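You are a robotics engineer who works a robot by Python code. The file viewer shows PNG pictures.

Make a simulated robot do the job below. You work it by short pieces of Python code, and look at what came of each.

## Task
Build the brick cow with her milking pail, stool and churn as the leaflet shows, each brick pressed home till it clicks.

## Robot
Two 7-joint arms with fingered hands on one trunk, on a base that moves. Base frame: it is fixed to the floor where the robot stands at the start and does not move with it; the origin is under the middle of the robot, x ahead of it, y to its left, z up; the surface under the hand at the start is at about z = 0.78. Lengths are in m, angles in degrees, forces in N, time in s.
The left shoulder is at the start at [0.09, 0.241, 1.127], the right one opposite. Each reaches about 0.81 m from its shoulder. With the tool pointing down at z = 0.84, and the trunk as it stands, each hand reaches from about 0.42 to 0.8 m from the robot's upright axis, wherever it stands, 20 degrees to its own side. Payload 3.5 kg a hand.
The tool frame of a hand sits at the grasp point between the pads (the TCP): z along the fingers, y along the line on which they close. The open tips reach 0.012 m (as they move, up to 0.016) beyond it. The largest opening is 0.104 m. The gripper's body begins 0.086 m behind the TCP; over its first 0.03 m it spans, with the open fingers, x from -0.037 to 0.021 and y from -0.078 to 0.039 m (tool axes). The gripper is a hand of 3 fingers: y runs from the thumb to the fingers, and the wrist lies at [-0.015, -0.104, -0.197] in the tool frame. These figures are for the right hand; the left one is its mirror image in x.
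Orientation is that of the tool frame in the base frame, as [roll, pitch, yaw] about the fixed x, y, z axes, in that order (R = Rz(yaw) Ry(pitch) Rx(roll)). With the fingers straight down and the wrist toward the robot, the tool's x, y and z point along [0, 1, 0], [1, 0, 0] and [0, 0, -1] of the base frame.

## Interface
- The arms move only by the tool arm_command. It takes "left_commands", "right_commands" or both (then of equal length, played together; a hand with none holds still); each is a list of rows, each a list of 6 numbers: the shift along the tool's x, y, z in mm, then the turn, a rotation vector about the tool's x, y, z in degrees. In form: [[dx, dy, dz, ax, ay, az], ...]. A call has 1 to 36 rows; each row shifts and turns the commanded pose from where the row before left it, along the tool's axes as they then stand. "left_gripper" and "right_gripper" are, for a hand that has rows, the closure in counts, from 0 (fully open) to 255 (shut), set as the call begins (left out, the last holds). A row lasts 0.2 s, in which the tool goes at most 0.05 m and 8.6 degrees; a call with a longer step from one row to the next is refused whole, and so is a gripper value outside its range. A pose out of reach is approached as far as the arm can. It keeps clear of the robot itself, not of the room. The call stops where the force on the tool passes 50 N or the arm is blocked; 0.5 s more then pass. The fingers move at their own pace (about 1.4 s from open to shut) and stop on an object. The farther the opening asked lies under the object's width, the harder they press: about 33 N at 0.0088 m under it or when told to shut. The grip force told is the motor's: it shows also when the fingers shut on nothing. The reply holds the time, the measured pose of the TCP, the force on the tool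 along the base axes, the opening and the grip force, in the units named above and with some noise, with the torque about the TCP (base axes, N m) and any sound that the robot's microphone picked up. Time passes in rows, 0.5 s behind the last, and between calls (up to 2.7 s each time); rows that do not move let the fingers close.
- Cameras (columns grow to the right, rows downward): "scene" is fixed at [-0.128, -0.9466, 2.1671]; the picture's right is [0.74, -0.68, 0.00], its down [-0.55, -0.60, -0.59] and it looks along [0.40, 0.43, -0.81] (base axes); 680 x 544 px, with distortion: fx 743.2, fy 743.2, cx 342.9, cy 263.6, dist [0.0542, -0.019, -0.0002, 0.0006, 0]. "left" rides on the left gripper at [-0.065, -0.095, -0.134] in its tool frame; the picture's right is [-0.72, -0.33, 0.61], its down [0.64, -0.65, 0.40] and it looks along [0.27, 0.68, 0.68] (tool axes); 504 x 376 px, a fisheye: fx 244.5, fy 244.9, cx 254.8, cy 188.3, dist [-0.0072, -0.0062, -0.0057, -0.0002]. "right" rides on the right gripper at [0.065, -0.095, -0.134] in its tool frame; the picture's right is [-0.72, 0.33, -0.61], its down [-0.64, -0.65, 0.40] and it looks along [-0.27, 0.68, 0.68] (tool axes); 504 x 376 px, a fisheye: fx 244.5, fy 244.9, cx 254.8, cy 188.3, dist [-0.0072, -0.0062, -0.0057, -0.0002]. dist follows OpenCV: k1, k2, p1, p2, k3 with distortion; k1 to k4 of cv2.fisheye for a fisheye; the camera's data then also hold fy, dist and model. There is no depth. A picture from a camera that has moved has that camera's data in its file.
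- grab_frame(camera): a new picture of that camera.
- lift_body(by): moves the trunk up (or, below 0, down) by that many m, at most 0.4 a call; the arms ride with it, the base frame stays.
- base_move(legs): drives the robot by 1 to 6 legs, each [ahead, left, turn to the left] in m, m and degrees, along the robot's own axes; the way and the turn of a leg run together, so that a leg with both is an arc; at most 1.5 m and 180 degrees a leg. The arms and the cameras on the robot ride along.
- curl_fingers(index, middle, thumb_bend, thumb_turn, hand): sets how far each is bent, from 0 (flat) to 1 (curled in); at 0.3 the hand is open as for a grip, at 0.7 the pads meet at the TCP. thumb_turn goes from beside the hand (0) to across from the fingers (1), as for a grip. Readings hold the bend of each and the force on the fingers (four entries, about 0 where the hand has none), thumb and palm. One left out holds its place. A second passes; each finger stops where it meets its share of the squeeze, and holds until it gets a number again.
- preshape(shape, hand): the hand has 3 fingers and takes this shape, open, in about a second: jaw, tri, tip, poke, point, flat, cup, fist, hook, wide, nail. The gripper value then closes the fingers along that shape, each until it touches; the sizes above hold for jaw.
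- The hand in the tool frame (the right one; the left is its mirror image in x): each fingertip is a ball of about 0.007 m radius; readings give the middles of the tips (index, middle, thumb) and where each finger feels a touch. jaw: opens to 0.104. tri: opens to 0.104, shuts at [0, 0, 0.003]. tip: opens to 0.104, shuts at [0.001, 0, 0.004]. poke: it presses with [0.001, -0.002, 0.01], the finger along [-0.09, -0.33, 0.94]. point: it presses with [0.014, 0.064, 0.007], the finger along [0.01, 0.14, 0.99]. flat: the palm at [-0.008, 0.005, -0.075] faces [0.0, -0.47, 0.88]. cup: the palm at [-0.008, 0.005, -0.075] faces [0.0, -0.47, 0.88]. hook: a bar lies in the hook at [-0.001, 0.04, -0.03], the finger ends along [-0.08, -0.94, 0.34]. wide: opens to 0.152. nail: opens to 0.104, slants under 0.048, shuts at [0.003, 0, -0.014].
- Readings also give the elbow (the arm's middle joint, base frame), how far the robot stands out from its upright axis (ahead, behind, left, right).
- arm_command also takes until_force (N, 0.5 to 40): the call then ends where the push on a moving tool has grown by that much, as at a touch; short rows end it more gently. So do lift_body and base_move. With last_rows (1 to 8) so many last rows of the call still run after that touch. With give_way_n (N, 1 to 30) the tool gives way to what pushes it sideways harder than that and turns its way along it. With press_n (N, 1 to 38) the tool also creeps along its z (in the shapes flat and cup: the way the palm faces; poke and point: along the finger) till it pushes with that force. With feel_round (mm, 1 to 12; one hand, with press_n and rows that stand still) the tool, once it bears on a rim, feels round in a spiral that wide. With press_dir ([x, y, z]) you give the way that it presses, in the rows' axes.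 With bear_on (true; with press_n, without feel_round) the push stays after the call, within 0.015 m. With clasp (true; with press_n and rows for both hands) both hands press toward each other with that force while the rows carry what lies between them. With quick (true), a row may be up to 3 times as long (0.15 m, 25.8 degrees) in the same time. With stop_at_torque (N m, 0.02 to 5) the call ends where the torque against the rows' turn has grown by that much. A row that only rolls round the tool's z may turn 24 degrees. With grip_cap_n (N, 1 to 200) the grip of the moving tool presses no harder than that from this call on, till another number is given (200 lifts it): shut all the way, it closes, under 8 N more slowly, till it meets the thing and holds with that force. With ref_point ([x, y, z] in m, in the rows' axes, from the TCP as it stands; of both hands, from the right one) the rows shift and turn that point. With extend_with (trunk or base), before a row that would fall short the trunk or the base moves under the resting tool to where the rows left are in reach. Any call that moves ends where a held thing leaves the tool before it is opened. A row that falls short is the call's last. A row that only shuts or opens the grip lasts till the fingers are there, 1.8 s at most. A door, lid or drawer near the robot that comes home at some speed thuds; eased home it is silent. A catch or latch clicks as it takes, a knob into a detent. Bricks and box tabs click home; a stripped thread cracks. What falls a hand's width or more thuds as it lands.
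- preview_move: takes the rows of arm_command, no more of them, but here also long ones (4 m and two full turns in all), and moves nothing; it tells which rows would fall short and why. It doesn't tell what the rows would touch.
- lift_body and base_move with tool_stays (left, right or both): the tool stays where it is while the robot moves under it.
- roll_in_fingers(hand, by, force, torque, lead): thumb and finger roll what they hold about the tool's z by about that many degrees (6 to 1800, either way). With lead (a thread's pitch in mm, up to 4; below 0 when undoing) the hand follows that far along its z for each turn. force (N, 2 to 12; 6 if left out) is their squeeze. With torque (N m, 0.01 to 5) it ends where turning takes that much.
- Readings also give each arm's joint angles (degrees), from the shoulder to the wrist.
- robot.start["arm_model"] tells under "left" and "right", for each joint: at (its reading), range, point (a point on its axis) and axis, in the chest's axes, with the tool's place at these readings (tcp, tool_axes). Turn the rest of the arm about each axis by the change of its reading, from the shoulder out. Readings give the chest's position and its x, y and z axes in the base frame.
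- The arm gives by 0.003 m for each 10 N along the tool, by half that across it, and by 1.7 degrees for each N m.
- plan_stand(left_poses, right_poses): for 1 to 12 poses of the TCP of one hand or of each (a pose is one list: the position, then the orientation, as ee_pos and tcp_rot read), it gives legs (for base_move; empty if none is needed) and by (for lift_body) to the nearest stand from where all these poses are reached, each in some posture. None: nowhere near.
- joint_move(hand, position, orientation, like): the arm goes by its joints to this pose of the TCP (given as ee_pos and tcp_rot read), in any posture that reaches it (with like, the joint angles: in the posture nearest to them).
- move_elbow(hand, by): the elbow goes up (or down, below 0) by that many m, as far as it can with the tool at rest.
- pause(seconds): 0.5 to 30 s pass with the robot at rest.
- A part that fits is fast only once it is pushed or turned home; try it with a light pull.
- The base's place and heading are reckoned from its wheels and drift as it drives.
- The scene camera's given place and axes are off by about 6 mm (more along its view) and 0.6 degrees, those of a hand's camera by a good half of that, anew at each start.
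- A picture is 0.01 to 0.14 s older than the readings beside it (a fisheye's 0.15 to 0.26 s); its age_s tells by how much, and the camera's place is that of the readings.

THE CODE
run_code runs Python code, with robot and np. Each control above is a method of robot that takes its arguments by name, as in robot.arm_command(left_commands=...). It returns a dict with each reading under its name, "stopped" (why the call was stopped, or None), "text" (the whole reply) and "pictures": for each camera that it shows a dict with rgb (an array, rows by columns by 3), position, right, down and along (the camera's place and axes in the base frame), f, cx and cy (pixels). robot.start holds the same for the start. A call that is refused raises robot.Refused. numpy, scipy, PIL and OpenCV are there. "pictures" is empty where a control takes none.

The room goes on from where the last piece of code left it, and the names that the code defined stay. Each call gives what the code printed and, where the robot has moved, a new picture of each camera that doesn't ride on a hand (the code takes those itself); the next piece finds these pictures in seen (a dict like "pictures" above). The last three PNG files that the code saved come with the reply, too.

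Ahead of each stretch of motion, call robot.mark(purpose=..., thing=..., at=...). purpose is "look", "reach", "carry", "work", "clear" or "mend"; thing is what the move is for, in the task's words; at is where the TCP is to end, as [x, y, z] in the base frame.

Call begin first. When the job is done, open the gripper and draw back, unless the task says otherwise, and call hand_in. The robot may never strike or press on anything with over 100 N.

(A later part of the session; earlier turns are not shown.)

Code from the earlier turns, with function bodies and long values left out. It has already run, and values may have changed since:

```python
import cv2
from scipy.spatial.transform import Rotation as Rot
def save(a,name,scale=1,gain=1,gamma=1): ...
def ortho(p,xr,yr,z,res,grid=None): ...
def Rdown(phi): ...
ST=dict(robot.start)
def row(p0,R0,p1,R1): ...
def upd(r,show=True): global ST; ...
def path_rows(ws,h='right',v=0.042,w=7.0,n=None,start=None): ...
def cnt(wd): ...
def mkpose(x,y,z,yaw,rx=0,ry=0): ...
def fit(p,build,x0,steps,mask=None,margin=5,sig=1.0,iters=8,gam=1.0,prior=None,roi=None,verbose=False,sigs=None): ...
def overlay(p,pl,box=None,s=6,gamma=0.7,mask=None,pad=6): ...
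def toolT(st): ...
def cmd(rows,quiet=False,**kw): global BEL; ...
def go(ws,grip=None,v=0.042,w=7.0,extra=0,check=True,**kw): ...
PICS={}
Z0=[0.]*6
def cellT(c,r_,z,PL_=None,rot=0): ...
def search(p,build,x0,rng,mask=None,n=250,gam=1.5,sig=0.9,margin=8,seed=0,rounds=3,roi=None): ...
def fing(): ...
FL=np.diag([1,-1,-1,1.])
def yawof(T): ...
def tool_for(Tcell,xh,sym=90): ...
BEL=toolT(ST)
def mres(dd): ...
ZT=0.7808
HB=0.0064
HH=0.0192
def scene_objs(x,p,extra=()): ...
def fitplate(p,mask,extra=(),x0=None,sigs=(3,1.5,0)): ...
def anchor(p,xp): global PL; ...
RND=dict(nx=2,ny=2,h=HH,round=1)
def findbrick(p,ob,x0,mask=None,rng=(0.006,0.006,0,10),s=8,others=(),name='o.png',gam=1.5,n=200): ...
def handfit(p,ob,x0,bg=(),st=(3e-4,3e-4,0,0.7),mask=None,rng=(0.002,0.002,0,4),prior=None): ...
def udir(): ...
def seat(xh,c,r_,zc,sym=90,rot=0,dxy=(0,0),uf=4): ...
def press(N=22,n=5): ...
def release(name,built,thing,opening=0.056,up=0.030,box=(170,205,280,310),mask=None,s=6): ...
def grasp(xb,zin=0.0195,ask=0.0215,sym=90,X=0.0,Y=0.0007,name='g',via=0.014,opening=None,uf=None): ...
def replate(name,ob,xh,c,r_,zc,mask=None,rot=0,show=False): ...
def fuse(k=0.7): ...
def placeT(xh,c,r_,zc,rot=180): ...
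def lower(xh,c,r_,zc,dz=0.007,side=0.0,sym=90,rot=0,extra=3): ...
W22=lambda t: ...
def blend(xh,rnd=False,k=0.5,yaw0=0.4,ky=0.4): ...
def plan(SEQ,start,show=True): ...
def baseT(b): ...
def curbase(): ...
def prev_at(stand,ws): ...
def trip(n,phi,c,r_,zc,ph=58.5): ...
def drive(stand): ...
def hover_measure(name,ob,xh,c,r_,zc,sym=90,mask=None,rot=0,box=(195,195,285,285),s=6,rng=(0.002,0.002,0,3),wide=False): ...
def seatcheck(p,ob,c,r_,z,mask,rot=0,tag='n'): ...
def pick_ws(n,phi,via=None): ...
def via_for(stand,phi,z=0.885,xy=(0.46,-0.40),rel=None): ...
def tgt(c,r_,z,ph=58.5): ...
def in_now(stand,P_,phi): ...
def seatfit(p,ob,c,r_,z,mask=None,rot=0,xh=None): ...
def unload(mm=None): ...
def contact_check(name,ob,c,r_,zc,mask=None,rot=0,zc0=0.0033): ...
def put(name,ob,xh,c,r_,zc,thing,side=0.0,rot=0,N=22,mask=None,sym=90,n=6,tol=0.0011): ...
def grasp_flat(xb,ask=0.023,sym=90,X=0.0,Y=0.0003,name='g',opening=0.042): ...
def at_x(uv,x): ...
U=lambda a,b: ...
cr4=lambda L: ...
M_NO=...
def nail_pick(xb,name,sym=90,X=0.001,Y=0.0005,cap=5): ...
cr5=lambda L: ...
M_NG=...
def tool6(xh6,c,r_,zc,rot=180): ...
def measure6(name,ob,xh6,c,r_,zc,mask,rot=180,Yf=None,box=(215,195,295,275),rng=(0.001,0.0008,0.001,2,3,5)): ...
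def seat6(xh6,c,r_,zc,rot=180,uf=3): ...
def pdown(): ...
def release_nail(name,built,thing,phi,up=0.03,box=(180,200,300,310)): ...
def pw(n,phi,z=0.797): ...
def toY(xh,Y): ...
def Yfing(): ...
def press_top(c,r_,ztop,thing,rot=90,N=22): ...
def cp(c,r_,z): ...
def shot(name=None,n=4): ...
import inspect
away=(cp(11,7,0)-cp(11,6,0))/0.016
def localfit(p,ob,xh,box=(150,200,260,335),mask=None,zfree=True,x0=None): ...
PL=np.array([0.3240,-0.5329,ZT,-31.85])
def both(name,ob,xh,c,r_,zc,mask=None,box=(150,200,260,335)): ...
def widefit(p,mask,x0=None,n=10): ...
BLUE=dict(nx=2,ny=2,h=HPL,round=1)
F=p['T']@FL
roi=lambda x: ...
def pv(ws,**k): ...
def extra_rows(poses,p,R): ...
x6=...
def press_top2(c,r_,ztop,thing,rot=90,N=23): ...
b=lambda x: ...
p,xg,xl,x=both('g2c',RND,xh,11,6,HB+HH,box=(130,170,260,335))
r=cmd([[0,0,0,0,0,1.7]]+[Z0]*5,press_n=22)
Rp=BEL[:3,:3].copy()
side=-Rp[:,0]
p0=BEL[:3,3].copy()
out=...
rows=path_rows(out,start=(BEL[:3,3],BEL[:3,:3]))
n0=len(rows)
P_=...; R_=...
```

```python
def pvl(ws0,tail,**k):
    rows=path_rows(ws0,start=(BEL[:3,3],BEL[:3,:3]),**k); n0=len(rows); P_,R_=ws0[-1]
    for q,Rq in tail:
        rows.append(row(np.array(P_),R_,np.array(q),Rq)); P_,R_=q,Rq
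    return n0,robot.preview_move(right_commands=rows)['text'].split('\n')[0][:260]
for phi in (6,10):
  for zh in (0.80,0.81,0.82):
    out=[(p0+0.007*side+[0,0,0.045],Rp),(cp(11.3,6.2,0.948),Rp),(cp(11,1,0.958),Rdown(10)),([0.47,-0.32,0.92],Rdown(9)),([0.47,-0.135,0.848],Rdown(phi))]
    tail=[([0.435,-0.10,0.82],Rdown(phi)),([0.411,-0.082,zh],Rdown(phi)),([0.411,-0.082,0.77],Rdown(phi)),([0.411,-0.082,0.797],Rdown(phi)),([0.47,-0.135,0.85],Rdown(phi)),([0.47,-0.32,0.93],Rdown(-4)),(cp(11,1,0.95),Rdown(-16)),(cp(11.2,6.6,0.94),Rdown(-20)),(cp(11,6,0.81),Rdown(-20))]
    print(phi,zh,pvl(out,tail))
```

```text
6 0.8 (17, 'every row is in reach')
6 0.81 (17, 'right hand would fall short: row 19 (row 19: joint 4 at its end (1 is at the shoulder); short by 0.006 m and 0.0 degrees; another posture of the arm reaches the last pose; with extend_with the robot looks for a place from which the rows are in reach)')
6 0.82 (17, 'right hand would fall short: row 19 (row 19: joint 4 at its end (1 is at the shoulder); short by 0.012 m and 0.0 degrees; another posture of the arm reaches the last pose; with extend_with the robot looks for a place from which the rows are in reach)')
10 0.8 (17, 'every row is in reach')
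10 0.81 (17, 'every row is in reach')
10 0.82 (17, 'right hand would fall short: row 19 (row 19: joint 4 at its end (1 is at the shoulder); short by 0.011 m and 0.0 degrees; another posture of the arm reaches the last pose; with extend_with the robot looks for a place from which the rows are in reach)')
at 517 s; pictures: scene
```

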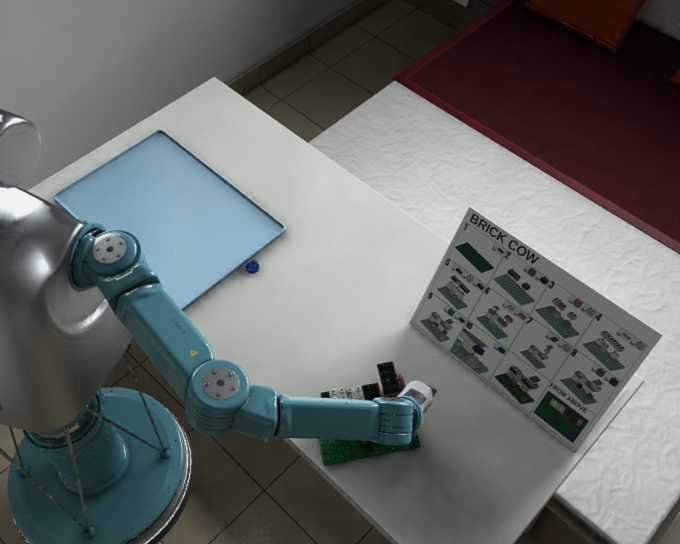

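```python
robot.mark(purpose='reach',thing='blue round plate (churn lid)',at=[0.411,-0.082,0.773])
out=[(p0+0.007*side+[0,0,0.045],Rp),(cp(11.3,6.2,0.948),Rp),(cp(11,1,0.958),Rdown(10)),([0.47,-0.32,0.92],Rdown(9)),([0.47,-0.135,0.848],Rdown(7))]
go(out)
r=upd(robot.preshape(shape='nail',hand='right'),show=False); BEL[:]=toolT(ST); fing(); print(ST['right_joint angles'])
go([([0.437,-0.103,0.819],Rdown(7)),([0.412,-0.083,0.798],Rdown(7))],grip=cnt(0.042),v=0.018,extra=3); fuse(); fing(); print(ST['right_joint angles'])
p=shot('bl_hov',6); save(p['rgb'],'a.png')
xb=findbrick(p,BLUE,[0.4105,-0.082,ZT,-5.6],mask=M_NO,rng=(0.006,0.006,0,6),n=300)
b=lambda x:[(BLUE,mkpose(*x))]
x,inf=fit(p,b,xb,[3e-4,3e-4,6e-4,0.8],mask=M_NO,gam=1.5,sig=0.9,sigs=[0],margin=3,roi=b); print(x.round(4),inf['rms'],inf['sd'])
save(ortho(p,(0.33,0.49),(-0.13,-0.03),ZT+0.011,0.0002,grid=0.01),'b.png')
```

```text
t 520.6 stop None p [0.4701, -0.1355, 0.85] [-179.8, 0.0, 97.2] p-bel [0.1, -0.5, 2.0] F [-0.4, -0.1, 0.1] T [-0.03, 0.03, 0.02] w 0.0541 0.0 {}
tips [[0.9, 57.5, 2.3], [-8.4, -4.1, -43.2], [0.0, -59.3, 1.5]] ff [0.0, 0.0, 0.0, 0.0, 0.1, 0.1] bend [0.32, 0.9, 0.34, 0.98]
[55.6, 96.9, -66.4, 135.9, 38.7, -59.6, 80.4]
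t 523.9 stop None p [0.41, -0.0826, 0.7963] [-179.9, 0.1, 96.8] p-bel [-2.0, 0.4, -1.7] F [0.6, -0.4, -0.3] T [0.0, 0.03, -0.03] w 0.041 0.0 {'right_mean force': [-0.69, -0.16, 0.02]}
tips [[0.3, 28.2, -13.9], [-9.1, -3.5, -48.1], [0.7, -28.9, -13.9]] ff [0.0, 0.1, 0.1, 0.0, 0.1, 0.1] bend [0.64, 0.93, 0.42, 1.0]
[48.5, 83.0, -71.9, 142.5, 20.0, -74.8, 95.5]
brick [ 0.4102 -0.0831  0.7808 -6.5331] rms 0.0516 sd [1.000e-04 1.000e-04 0.000e+00 4.057e-01]
[ 0.4112 -0.0836  0.7795 -6.5473] 0.051009108318458986 [2.95391316e-04 1.57985513e-04 4.05331529e-04 4.39751436e-01]
at 524 s; pictures: scene, a.png, o.png, b.png
```

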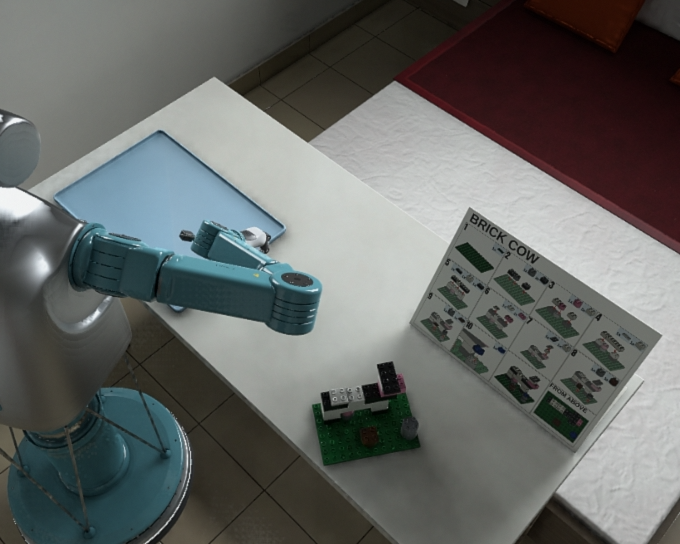

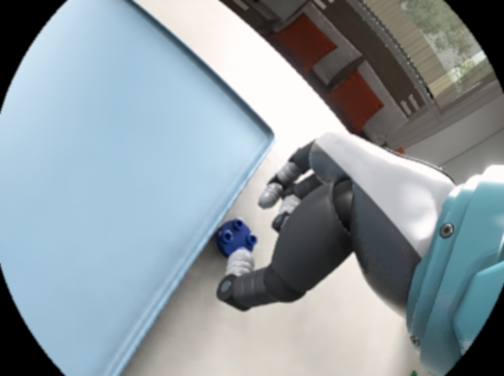

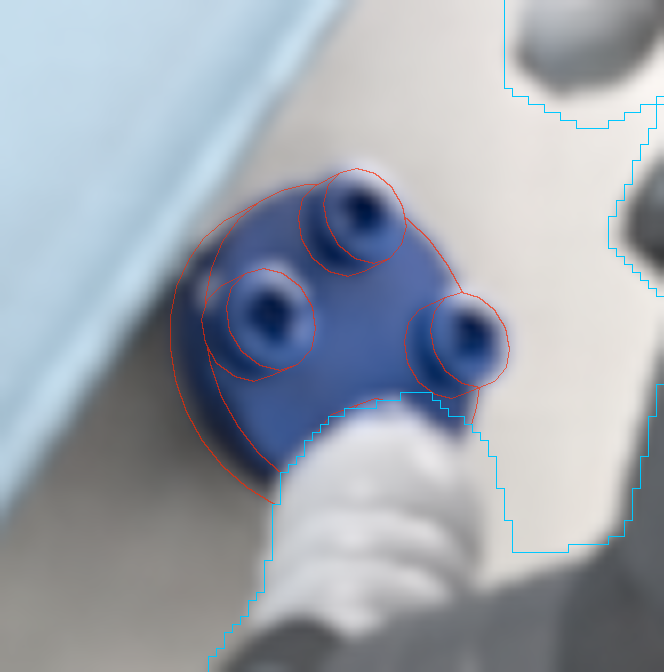

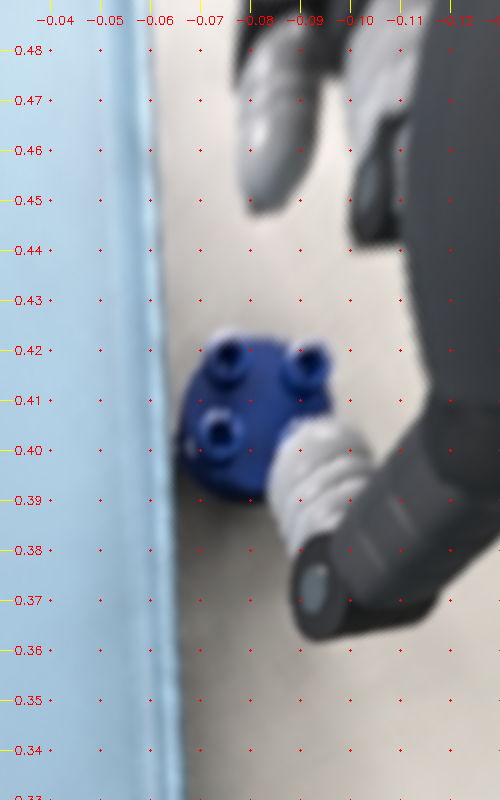

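```python
xb=np.array([0.4105,-0.0833,ZT,-6.5])
Tt=tool_for(mkpose(*xb),[0.001,0.0005,0.008,-13.3],90); print(Tt[:3,3],yawof(Tt@FL)-90)
go([(Tt[:3,3]+[0,0,0.014],Tt[:3,:3]),(Tt[:3,3]+[0,0,0.004],Tt[:3,:3])],v=0.012,quiet=True)
r=cmd([Z0]*4,press_n=3); fing()
p=shot('bl_open',6)
x,inf=handfit(p,BLUE,[0.001,0.0005,0.0075,-13.3],mask=M_NO,rng=(0.003,0.003,0,4))
save(overlay(p,inf['pl'],box=(210,185,300,280),s=8,mask=M_NO),'o.png')
```

```text
[ 0.41111489 -0.08423376  0.7728    ] 6.799999999999997
t 526.1 stop None p [0.411, -0.085, 0.7737] [179.6, -0.2, 96.8] p-bel [-0.1, -0.8, -3.1] F [0.3, -0.8, 2.7] T [0.06, -0.05, -0.02] w 0.0414 0.0 {'right_mean force': [0.41, 0.16, 0.12], 'right_touch': [[0.0054, 0.0244, -0.0064], None, None]}
tips [[0.3, 28.2, -13.9], [-9.1, -3.5, -48.1], [0.7, -28.9, -13.9]] ff [2.5, 0.0, 0.1, 0.0, 0.0, 0.0] bend [0.64, 0.93, 0.42, 1.0]
hand [2.38 1.87 7.5 ] [-14.64] rms 0.0449
at 526 s; pictures: scene, o.png
```

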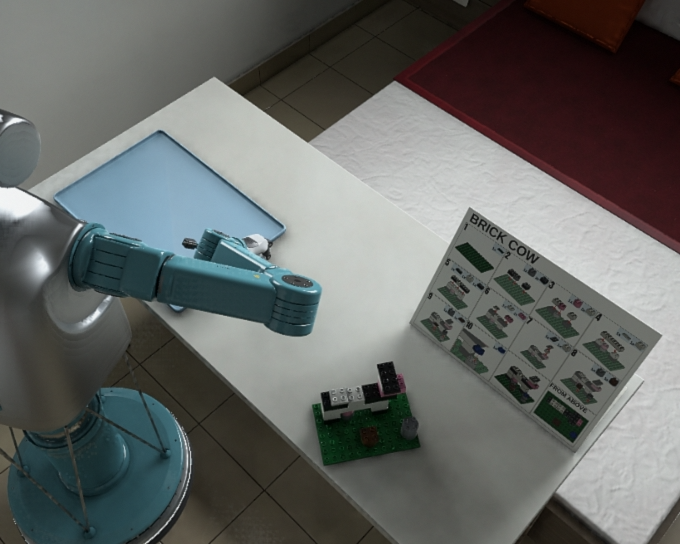

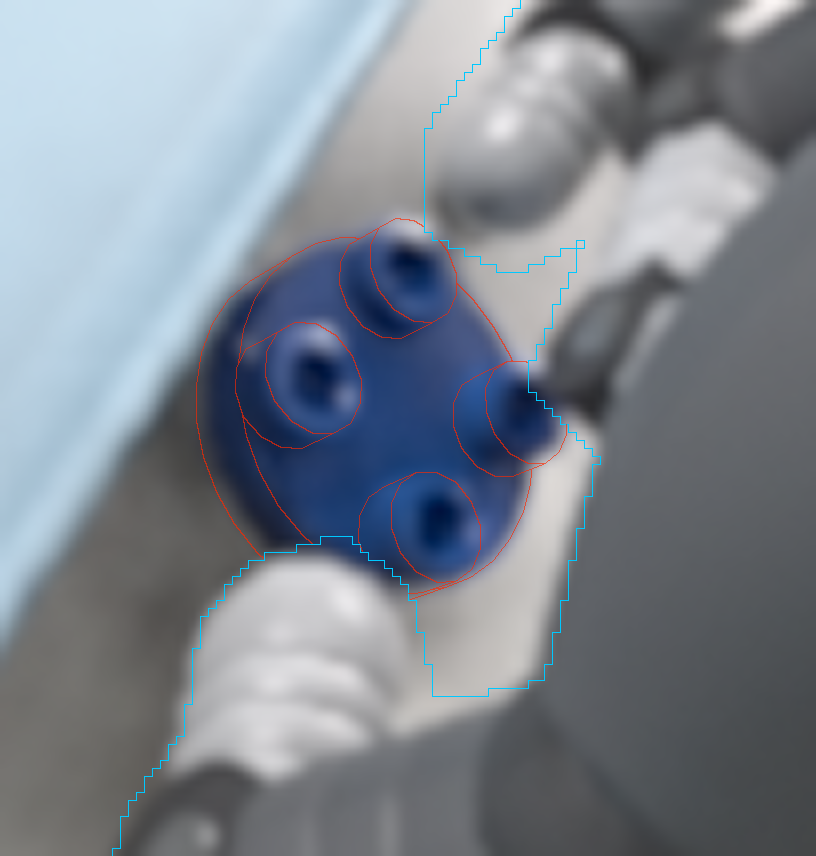

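```python
r=cmd([[0.9,-0.9,0,0,0,0]]+[Z0]*4,press_n=3,right_gripper=255,grip_cap_n=5); fing()
p=shot('bl_pinch',6)
xt,inf=handfit(p,BLUE,[0.0015,0.001,0.0075,-14.5],mask=M_NG,rng=(0.003,0.002,0,6))
save(overlay(p,inf['pl'],box=(210,185,300,280),s=8,mask=M_NG),'o.png'); print(ST['right_touch'],Yfing())
```

```text
t 527.6 stop None p [0.4106, -0.0831, 0.7729] [179.7, -0.3, 96.9] p-bel [0.6, 1.1, -0.8] F [0.1, -1.2, 2.7] T [0.01, -0.03, -0.03] w 0.0272 5.1 {'right_mean force': [0.22, -0.47, 2.67], 'right_touch': [[0.0027, 0.0149, -0.0107], None, [0.0002, -0.0166, -0.0115]]}
tips [[3.1, 20.5, -13.8], [-9.0, -2.9, -52.3], [1.9, -22.1, -15.7]] ff [7.4, 0.0, 0.0, 0.0, 6.5, 0.0] bend [0.71, 0.97, 0.5, 1.0]
hand [ 1.52 -0.41  7.5 ] [-14.41] rms 0.0587
[[0.0027, 0.0149, -0.0107], None, [0.0002, -0.0166, -0.0115]] 0.0008250000000000002
at 528 s; pictures: scene, o.png
```

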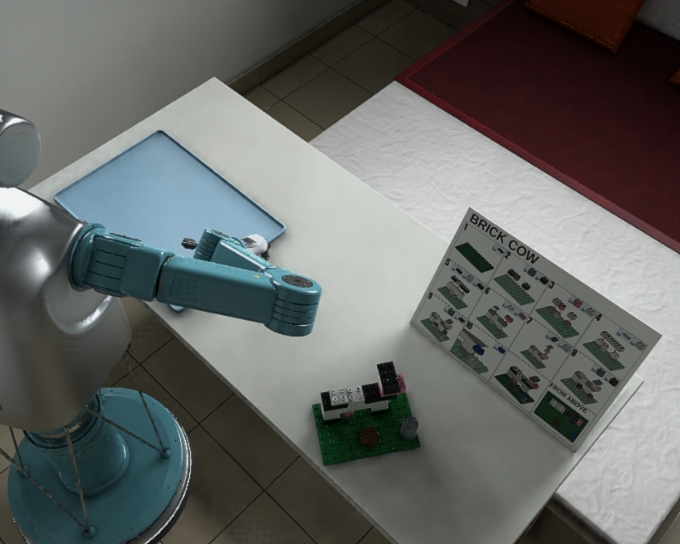

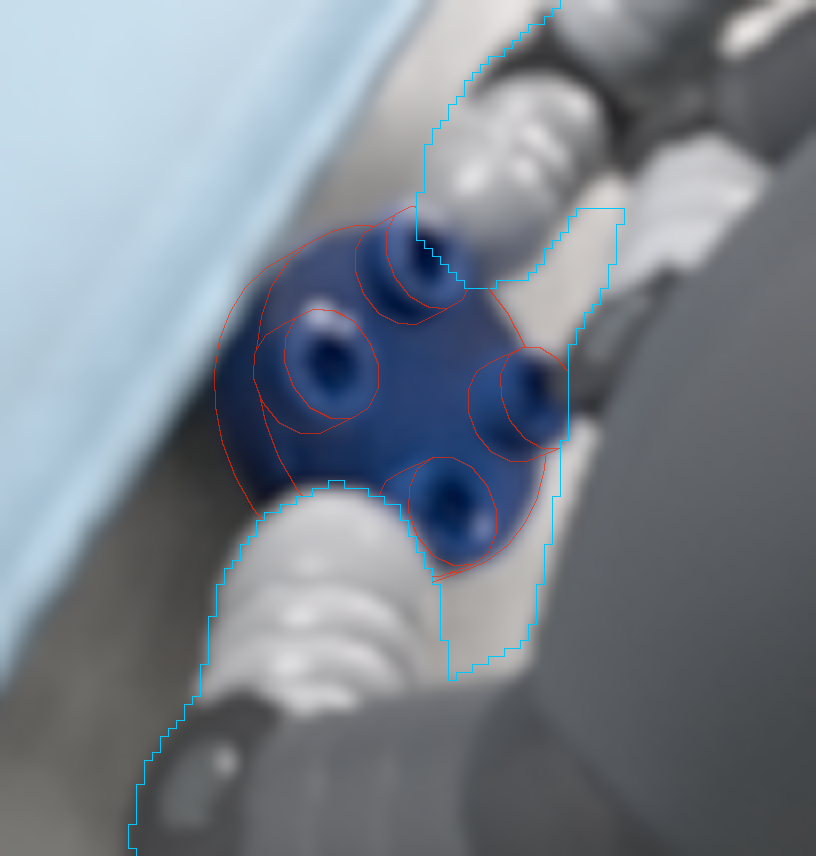

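```python
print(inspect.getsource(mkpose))
Tt=tool6([*xt,0,0],11,6,HB+2*HH,rot=90)
robot.mark(purpose='carry',thing='blue round plate (churn lid)',at=[float(v) for v in Tt[:3,3]])
cmd([[-0.5,0,-8,0,0,0],[-1,0.5,-8,0,0,0],[-1,1.5,-7,0,0,0],Z0]); fuse(); fing(); print(ST['right_touch'],Yfing(),ST['right_joint angles'])
p=shot('bl_l',6); F=p['T']@FL
roi=lambda x:[(BLUE,F@mkpose(*x))]
x6=search(p,roi,[*xt,0,0],(0.0015,0.0008,0.002,4,5,14),mask=M_NG,n=400,margin=1); x6[1]=0.0004
x6,inf=fit(p,roi,x6,[3e-4,0,5e-4,0.7,1,1],mask=M_NG,gam=1.5,sig=0.9,sigs=[1,0],margin=2,roi=roi,prior=[1,1,1,10,4,20]); print((x6[:3]*1000).round(2),x6[3:].round(1),inf['rms'])
save(overlay(p,inf['pl'],box=(215,190,295,275),s=8,mask=M_NG),'o.png')
```

```text
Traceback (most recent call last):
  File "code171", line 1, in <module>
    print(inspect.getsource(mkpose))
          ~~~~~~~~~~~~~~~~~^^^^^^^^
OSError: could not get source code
at 528 s; pictures: none, as the robot has not moved
```

```python
print(np.round(mkpose(0,0,0,90,0,10)[:3,:3],3))
Tt=tool6([*xt,0,0],11,6,HB+2*HH,rot=90)
robot.mark(purpose='carry',thing='blue round plate (churn lid)',at=[float(v) for v in Tt[:3,3]])
cmd([[-0.5,0,-8,0,0,0],[-1,0.5,-8,0,0,0],[-1,1.5,-7,0,0,0],Z0]); fuse(); fing(); print(ST['right_touch'],Yfing(),ST['right_joint angles'])
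p=shot('bl_l',6); F=p['T']@FL
roi=lambda x:[(BLUE,F@mkpose(*x))]
x6=search(p,roi,[*xt,0,0],(0.0015,0.0008,0.002,4,5,14),mask=M_NG,n=400,margin=1); x6[1]=0.0004
x6,inf=fit(p,roi,x6,[3e-4,0,5e-4,0.7,1,1],mask=M_NG,gam=1.5,sig=0.9,sigs=[1,0],margin=2,roi=roi,prior=[1,1,1,10,4,20]); print((x6[:3]*1000).round(2),x6[3:].round(1),inf['rms'])
save(overlay(p,inf['pl'],box=(215,190,295,275),s=8,mask=M_NG),'o.png')
```

```text
[[ 0.    -1.     0.   ]
 [ 0.985  0.     0.174]
 [-0.174  0.     0.985]]
t 528.7 stop None p [0.4127, -0.0854, 0.7945] [179.7, -0.3, 96.9] p-bel [-0.1, 0.1, -1.4] F [0.2, 0.4, -0.3] T [0.0, -0.02, 0.0] w 0.0261 5.0 {'right_touch': [[0.0004, 0.0159, -0.0085], None, [0.0008, -0.0161, -0.009]]}
tips [[2.1, 20.4, -13.6], [-7.7, -3.2, -57.1], [1.9, -22.1, -15.7]] ff [5.1, 0.0, 0.0, 0.0, 4.7, 0.0] bend [0.71, 1.0, 0.5, 1.0]
[[0.0004, 0.0159, -0.0085], None, [0.0008, -0.0161, -0.009]] 0.00047499999999999973 [47.4, 83.8, -71.5, 142.2, 19.1, -73.4, 95.9]
[2.25 0.4  5.68] [-14.2   6.8   1. ] 0.08391530299538101
at 529 s; pictures: scene, o.png
```

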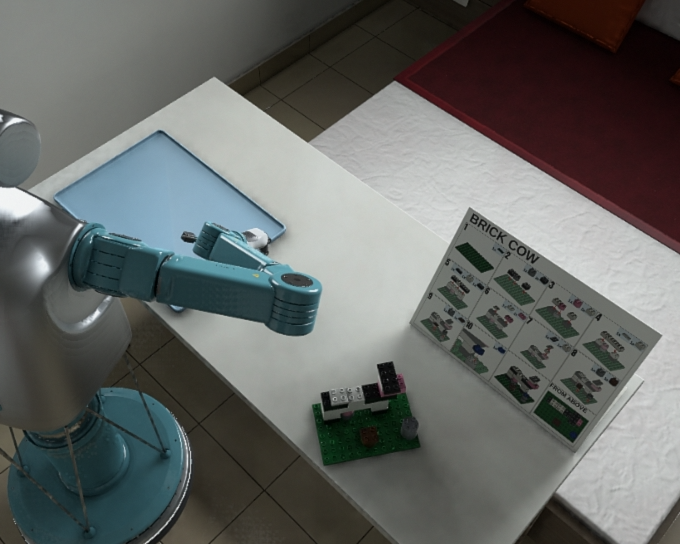

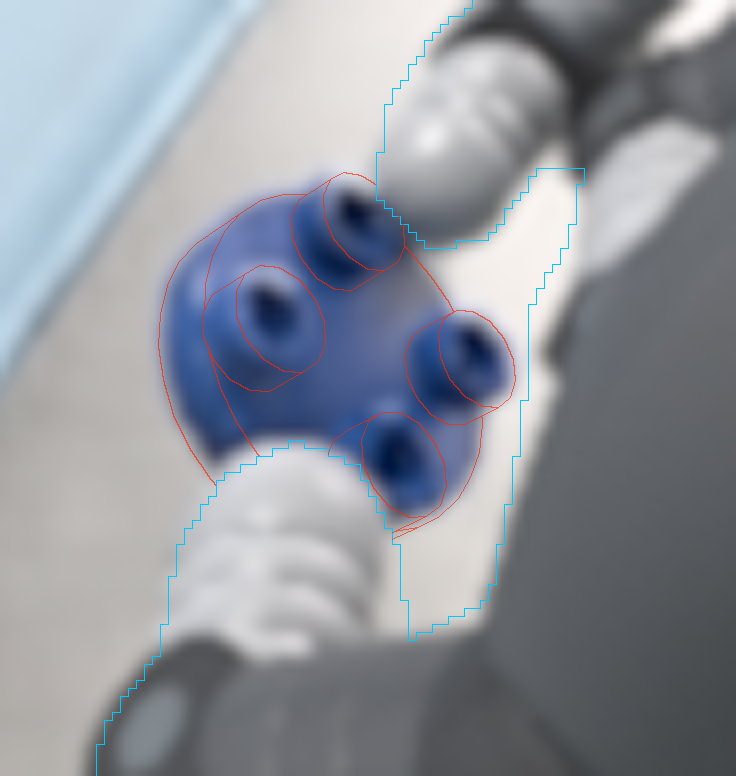

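```python
xh6=np.array([0.0022,0.0004,0.0058,-14.2,3.5,2.0])
Tt=tool6(xh6,11,6,HB+2*HH,rot=90); Pt,Rt=Tt[:3,3],Tt[:3,:3]; print(Pt,Rot.from_matrix(Rt).as_euler('xyz',degrees=True),'top leans away',(-Rt[:,2]@away)*100)
Rp=Rdown(-18); side=-Rp[:,0]
ws=[([0.438,-0.106,0.818],Rdown(7)),([0.468,-0.15,0.855],Rdown(6)),([0.47,-0.32,0.925],Rdown(-4)),(cp(11,1,0.948),Rdown(-14)),(cp(11.3,6.5,0.938),Rp),(Pt+0.008*side+[0,0,0.06],Rt),(Pt+0.002*side+[0,0,0.016],Rt)]
t=pv(ws+[(Pt-[0,0,0.012],Rt)],v=0.034); print(t); assert t[1].startswith('every')
go(ws,extra=3,v=0.034); fuse(); fing(); print(ST['right_touch'],Yfing(),ST['right_joint angles'])
x6,rel=measure6('bl_over',BLUE,xh6,11,6,HB+2*HH,M_NG,rot=90,Yf=0.0004,box=(195,180,305,290),rng=(0.0015,0.0008,0.0015,3,5,8))
save(PICS['bl_over']['rgb'],'a.png')
```

```text
[ 0.37652801 -0.60475263  0.81980009] [176.11579086  -1.07690272  72.05187452] top leans away 3.446437630666667
(24, 'every row is in reach')
t 534.2 stop None p [0.3764, -0.6065, 0.8399] [175.9, -0.9, 71.9] p-bel [0.5, 0.2, 4.1] F [-0.1, -0.5, -0.4] T [0.03, 0.01, 0.01] w 0.0243 5.3 {'right_mean force': [0.03, -0.08, -0.3], 'right_touch': [[0.0023, 0.0145, -0.0075], None, [0.0, -0.0168, -0.0073]]}
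tips [[3.1, 18.6, -14.1], [-8.6, -3.0, -57.0], [0.3, -21.9, -14.5]] ff [11.3, 0.1, 0.0, 0.2, 5.5, 0.1] bend [0.72, 1.0, 0.5, 1.0]
[[0.0023, 0.0145, -0.0075], None, [0.0, -0.0168, -0.0073]] 0.0013999999999999998 [97.8, 135.8, -110.5, 79.1, 114.2, -28.8, -23.3]
plate [  0.3244  -0.5343   0.7811 -32.0673] 0.0997
hand [0.87 0.4  2.5 ] [-12.6   4.4   8.9] 0.0223
rel [-1.01 -1.55 15.21] [0.5 7.1 0.8]
at 534 s; pictures: scene, o.png, a.png
```

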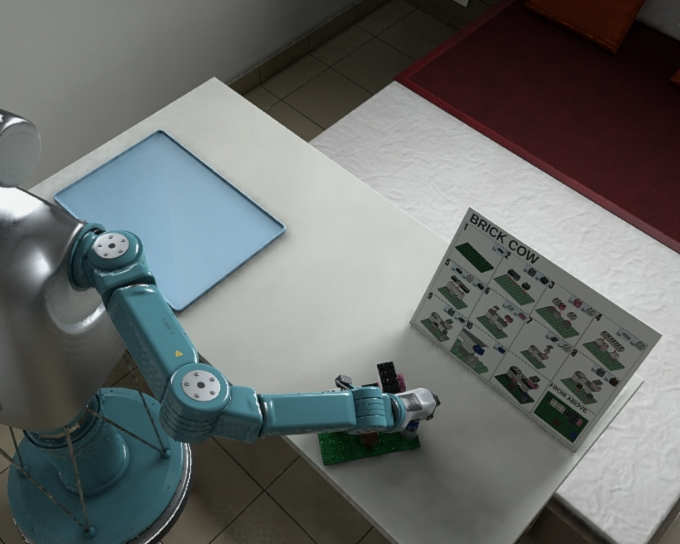

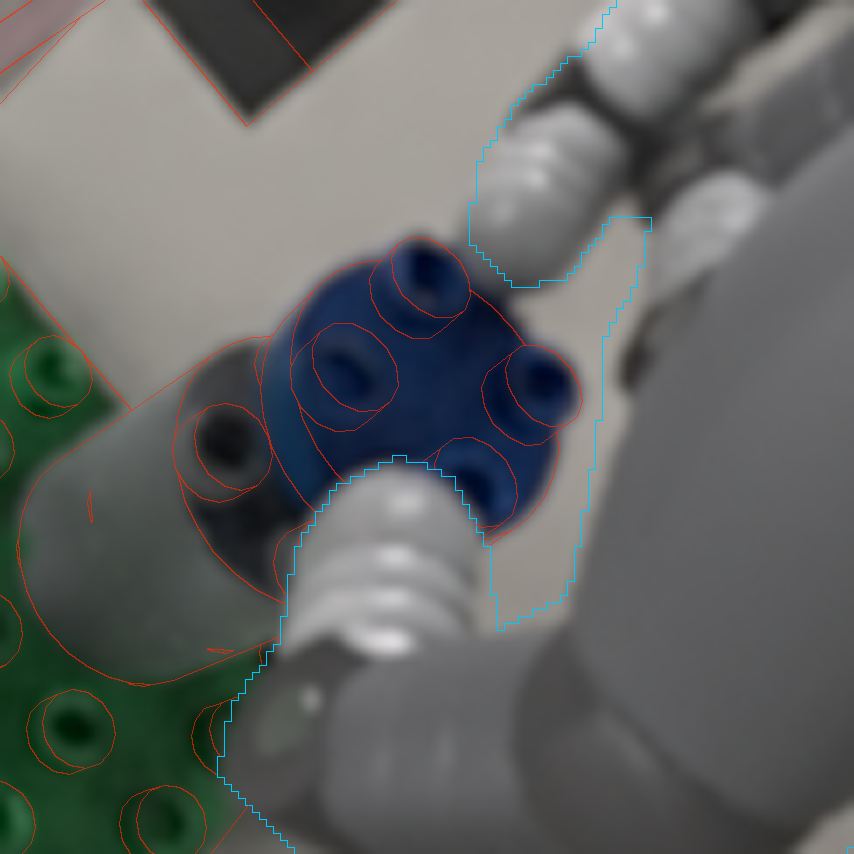

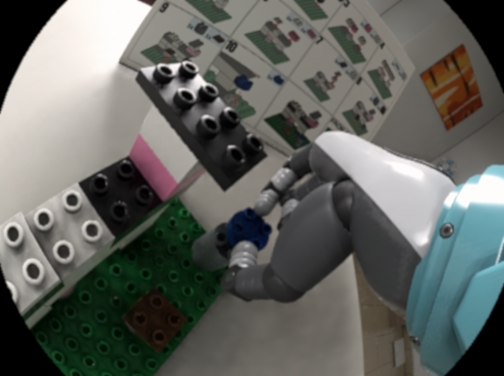

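```python
xh6=np.array([0.00105,0.0008,0.0030,-12.8,4.2,8.5])
Tt=tool6(xh6,11,6,HB+2*HH,rot=90); print(Tt[:3,3],Rot.from_matrix(Tt[:3,:3]).as_euler('xyz',degrees=True))
go([(Tt[:3,3]+[0,0,0.0075],Tt[:3,:3])],v=0.008,w=3.5,extra=2); fuse(); fing(); print(ST['right_touch'],Yfing(),ST['right_contact_force'])
Yf=0.5*Yfing()+0.0001
x6,rel=measure6('bl_low',BLUE,xh6,11,6,HB+2*HH,M_NG,rot=90,Yf=Yf,box=(195,180,305,290),rng=(0.0015,0.0008,0.0015,3,4,6))
e=Rot.from_matrix(rel[:3,:3]).as_euler('xyz',degrees=True)
if np.abs(rel[:2,3]).max()<0.003 and np.abs(e).max()<6 and rel[2,3]>0.004:
    xh6=np.r_[x6[:3],0.5*(x6[3:]+xh6[3:])]
    seat6(xh6,11,6,HB+2*HH,rot=90,uf=2.5)
    x6,rel=measure6('bl_seat',BLUE,xh6,11,6,HB+2*HH,M_NG,rot=90,Yf=0.5*Yfing()+0.0001,box=(195,180,305,290),rng=(0.0015,0.0008,0.0015,3,4,6))
```

```text
[ 0.37602962 -0.60488376  0.82259028] [173.97664076  -7.32649999  71.43098678]
t 535.5 stop None p [0.3736, -0.6043, 0.8298] [174.2, -7.1, 71.7] p-bel [-2.4, 0.6, -0.3] F [-0.3, -0.2, 0.4] T [0.03, 0.02, -0.02] w 0.0238 4.8 {'right_mean force': [-0.16, 0.17, -0.02], 'right_touch': [[0.0015, 0.0154, -0.0079], None, [-0.0001, -0.0161, -0.007]]}
tips [[2.0, 18.9, -13.2], [-8.6, -3.0, -57.0], [0.3, -21.9, -14.5]] ff [10.8, 0.0, 0.1, 0.1, 5.8, 0.0] bend [0.71, 1.0, 0.5, 1.0]
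[[0.0015, 0.0154, -0.0079], None, [-0.0001, -0.0161, -0.007]] 0.0009249999999999996 [-0.3, -0.2, 0.4]
plate [  0.3248  -0.534    0.7815 -31.8339] 0.128
hand [1.37 0.56 3.28] [-12.9   2.8   7.6] 0.0271
rel [-0.98  1.81  6.91] [-1.2 -0.6  0.1]
seat: stopped in row 7 ( h0 6.9 F [-0.7, 0.2, -0.1] heard None [[0.0012, 0.0151, -0.0083], None, [0.0, -0.0156, -0.0069]]
tips [[2.0, 18.9, -13.2], [-8.6, -3.0, -57.0], [1.4, -21.3, -15.4]] ff [12.7, 0.0, 0.0, 0.0, 5.6, 0.0] bend [0.71, 1.0, 0.5, 1.0]
plate [  0.3259  -0.5341   0.7815 -31.1734] 0.1303
hand [1.54 0.46 3.25] [-11.8   6.    6.3] 0.0271
rel [-0.31  1.08  2.87] [ 2.3 -2.   0.4]
at 537 s; pictures: scene, o.png
```

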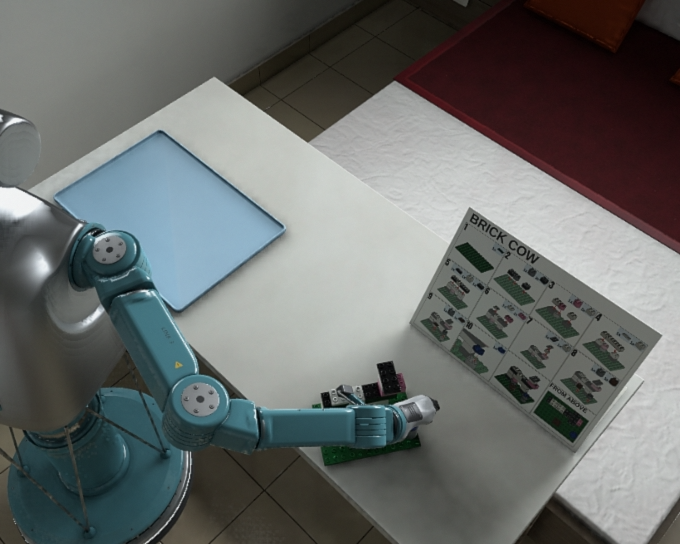

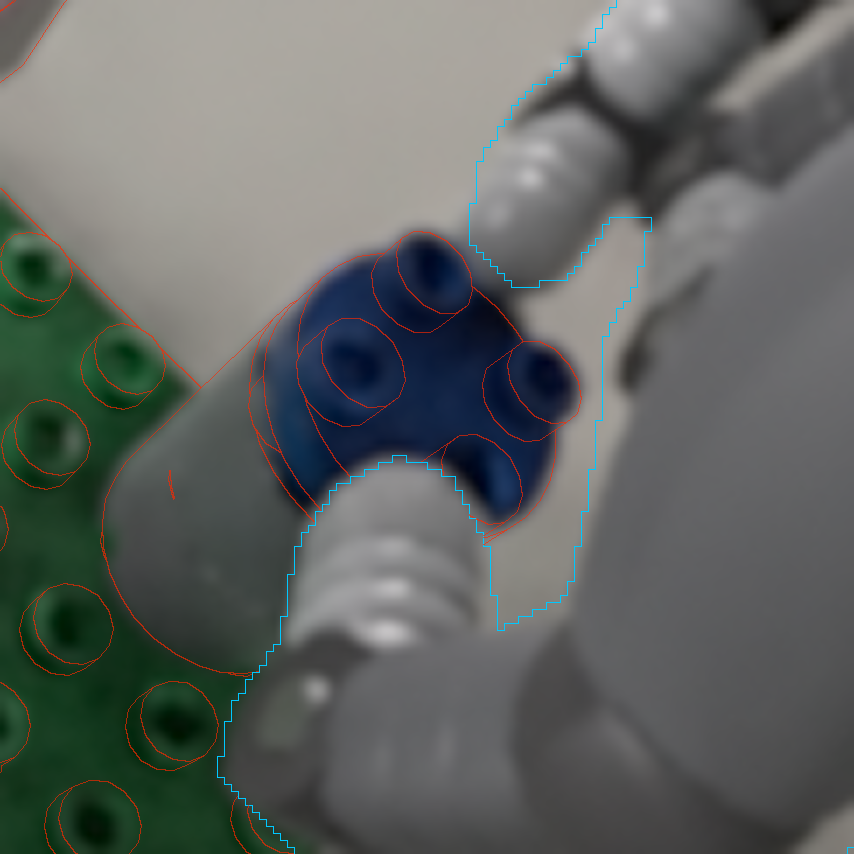

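```python
def localfit2(p,held,mask,x0,box):
    m=cv2.erode(mask.astype(np.uint8),np.ones((5,5),np.uint8))>0
    bx=np.zeros_like(m); bx[box[1]:box[3],box[0]:box[2]]=True; m=m&bx
    xp,i1=fit(p,lambda x:scene_objs(x,p,held),x0,[5e-4,5e-4,0,0.3],mask=m,gam=1.5,sig=0.9,sigs=[1.5,0],margin=3)
    return xp,i1,m
zc=HB+2*HH
for nm in ('bl_low','bl_seat'):
    p=PICS[nm]; F=p['T']@FL
    xp,i1,m=localfit2(p,[(BLUE,F@mkpose(*x6))],M_NG,[0.3252,-0.534,0.7815,-31.9],(150,215,242,335))
    C=cellT(11,6,zc,xp,90); rel=np.linalg.inv(C)@F@mkpose(*x6); print(nm,xp.round(4),i1['rms'],(rel[:3,3]*1000).round(2),Rot.from_matrix(rel[:3,:3]).as_euler('xyz',degrees=True).round(1))
for z0 in (0.0025,0.0033,0.004):
    b=lambda x:scene_objs(xp,p)+[(BLUE,C@mkpose(*x))]
    x,i2=fit(p,b,[0,0.001,z0,0,0,0],[3e-4,3e-4,0,0.7,0,0],mask=M_NG,gam=1.5,sig=0.9,sigs=[1,0],margin=2,roi=lambda x:[(BLUE,C@mkpose(0,0,z0,0))]); print(z0,(x[:3]*1000).round(2),x[3:].round(1),round(i2['rms'],4))
save(overlay(p,i2['pl'],box=(185,190,300,300),s=8,mask=M_NG),'o.png')
```

```text
bl_low [  0.3245  -0.5336   0.7815 -32.246 ] 0.011946185095429659 [-0.48  1.04  6.94] [ 1.8 -1.9  1.7]
bl_seat [  0.3258  -0.5337   0.7815 -31.6936] 0.011964865083065695 [0.11 0.48 2.87] [ 2.3 -2.   1. ]
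0.0025 [-0.08 -0.21  2.5 ] [-0.7  0.   0. ] 0.0222
0.0033 [0.04 0.69 3.3 ] [-0.5  0.   0. ] 0.025
0.004 [0.13 1.27 4.  ] [-1.3  0.   0. ] 0.0279
at 537 s; pictures: o.png
```

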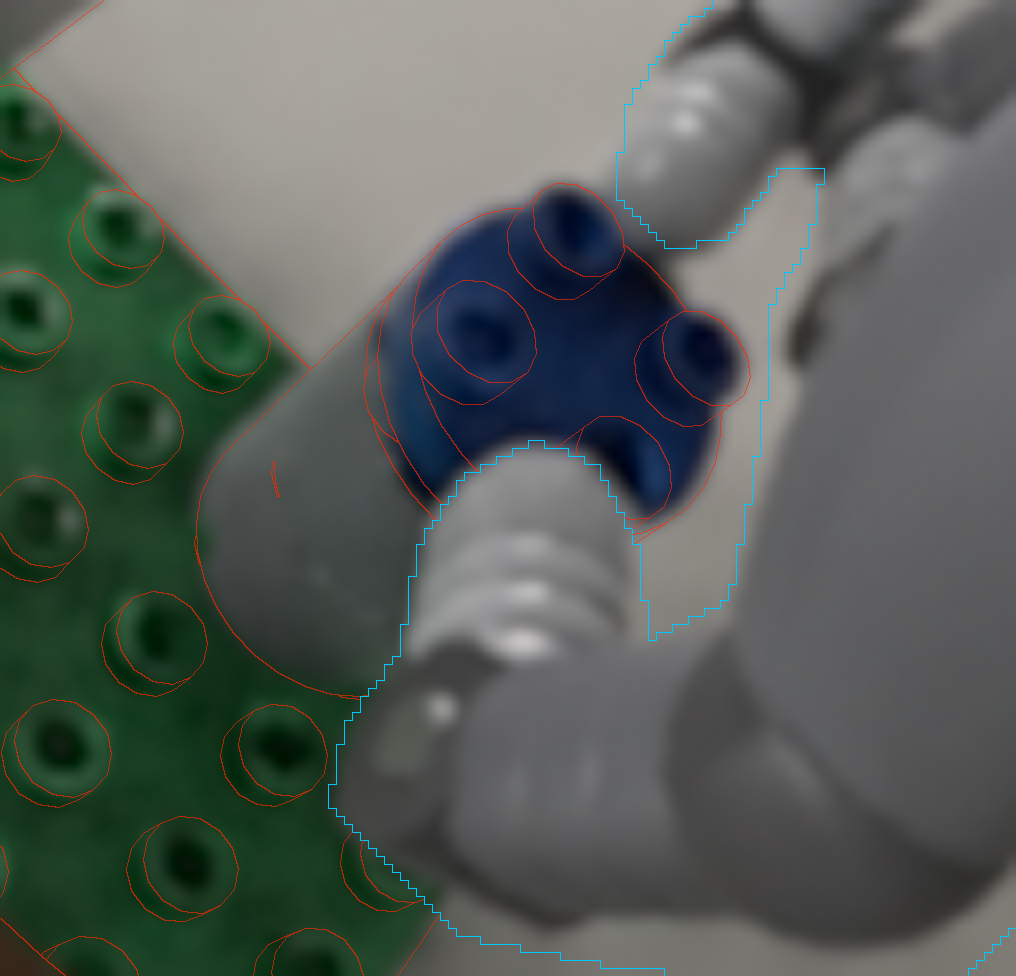

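```python
PL=np.array([0.3258,-0.5337,ZT,-31.9])
robot.mark(purpose='work',thing='blue round plate (churn lid)',at=[float(v) for v in BEL[:3,3]-[0,0,0.005]])
r=cmd([Z0]*4,press_n=8,press_dir=pdown()); fing(); print(r.get('heard'))
def lidfit(name,mask,box=(150,215,242,335),z0s=(0.0,0.0015,0.003)):
    p=shot(name,6); m2=cv2.erode(mask.astype(np.uint8),np.ones((7,7),np.uint8))>0
    xg,i1=fit(p,lambda x:scene_objs(x,p)+[(BLUE,cellT(11,6,zc+0.002,x))],PL,[5e-4,5e-4,8e-4,0.3],mask=m2,gam=1.5,sig=0.9,sigs=[5,3,1.5,0],margin=3)
    xp,i1,m=localfit2(p,[(BLUE,cellT(11,6,zc+0.002,xg))],mask,xg,box); print(xg.round(4),xp.round(4))
    C=cellT(11,6,zc,xp,90); b=lambda x:scene_objs(xp,p)+[(BLUE,C@mkpose(*x))]
    for z0 in z0s:
        x,i2=fit(p,b,[0,0,z0,0,0,0],[3e-4,3e-4,0,0.7,0,0],mask=mask,gam=1.5,sig=0.9,sigs=[1,0],margin=2,roi=lambda x:[(BLUE,C@mkpose(0,0,0.001,0))]); print(z0,(x[:3]*1000).round(2),x[3:].round(1),round(i2['rms'],4))
    x,i2=fit(p,b,[0,0,0.001,0,0,0],[0,0,3e-4,0,0,0],mask=mask,gam=1.5,sig=0.9,sigs=[1,0],margin=2,roi=lambda x:[(BLUE,C@mkpose(0,0,0.001,0))]); print('z only',round(x[2]*1000,2),round(i2['rms'],4))
    save(overlay(p,i2['pl'],box=(175,185,305,315),s=7,mask=mask),'o.png'); return p,xp
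p,xp=lidfit('bl_p1',M_NG)
```

```text
t 538.3 stop None p [0.3764, -0.6044, 0.8252] [174.5, -7.2, 71.5] p-bel [-0.7, -0.5, 0.1] F [-1.0, 1.5, 7.3] T [0.04, 0.03, -0.01] w 0.0246 4.7 {'right_mean force': [-1.1, 0.37, 5.66], 'right_touch': [[0.0012, 0.0154, -0.0085], None, [0.0, -0.015, -0.0081]]}
tips [[2.0, 18.9, -13.2], [-8.6, -3.0, -57.0], [1.4, -21.3, -15.4]] ff [13.3, 0.0, 0.1, 0.0, 9.1, 0.0] bend [0.71, 1.0, 0.5, 1.0]
None
[  0.3252  -0.5346   0.7819 -31.1058] [  0.325   -0.5343   0.7819 -31.4551]
0.0 [-0.34 -2.33  0.  ] [-1.3  0.   0. ] 0.0215
0.0015 [-0.12 -0.87  1.5 ] [-1.1  0.   0. ] 0.0214
0.003 [0.08 0.52 3.  ] [-1.2  0.   0. ] 0.0229
z only 2.15 0.0224
at 538 s; pictures: scene, o.png
```

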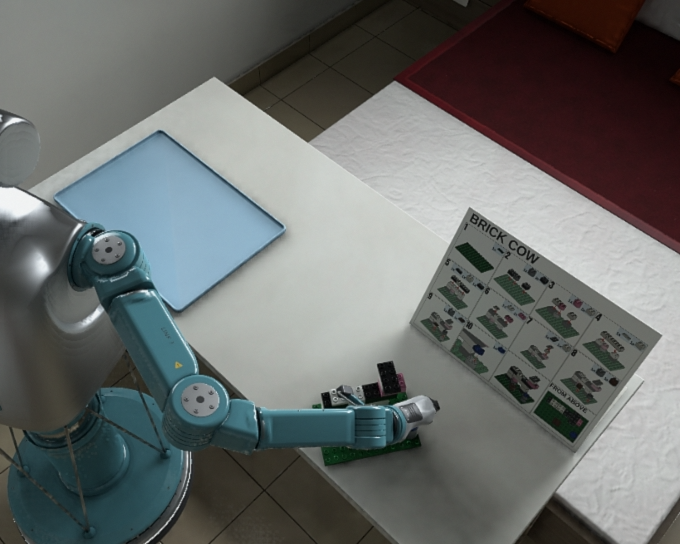

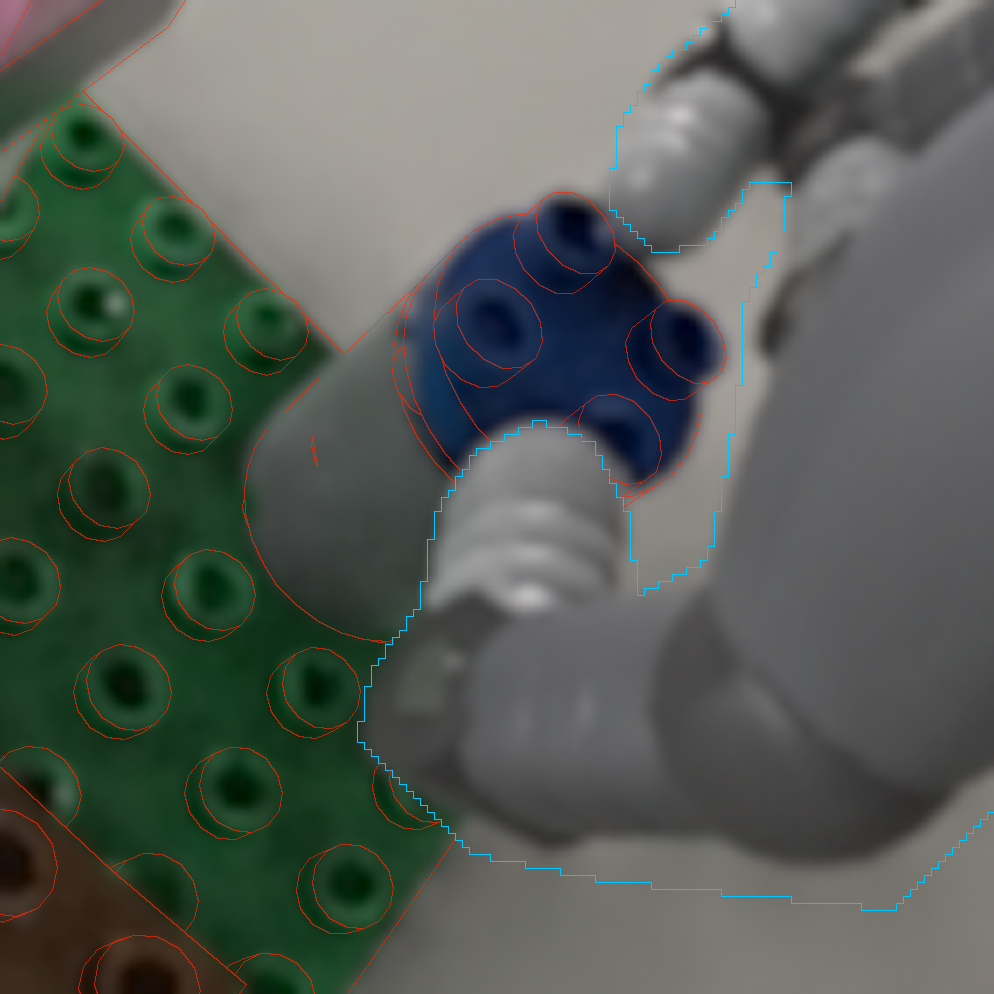

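```python
r=cmd([Z0]*6,press_n=23,press_dir=pdown(),grip_cap_n=15,right_gripper=255); fing(); print(r.get('heard'))
p,xp=lidfit('bl_p2',M_NG)
```

```text
t 539.7 stop None p [0.3771, -0.6036, 0.8201] [174.0, -7.4, 71.6] p-bel [0.7, 0.8, -5.1] F [-2.8, 1.2, 21.6] T [-0.03, -0.07, 0.05] w 0.0275 4.9 {'right_mean force': [-1.68, 0.55, 15.15], 'right_touch': [[0.0018, 0.0161, -0.0105], None, [-0.0005, -0.0156, -0.0094]], 'heard': 'click'}
tips [[2.5, 20.5, -14.5], [-8.4, -4.3, -52.8], [2.0, -22.3, -15.4]] ff [20.8, 0.1, 0.1, 0.0, 17.3, 0.0] bend [0.72, 0.97, 0.5, 1.0]
click
[  0.3253  -0.5337   0.7831 -31.0385] [  0.3248  -0.5332   0.7831 -31.1966]
0.0 [-0.11  0.41  0.  ] [-1.5  0.   0. ] 0.0245
0.0015 [-0.08  2.03  1.5 ] [-0.8  0.   0. ] 0.0284
0.003 [-0.14  3.67  3.  ] [0. 0. 0.] 0.0344
z only -0.61 0.0255
at 540 s; pictures: scene, o.png
```

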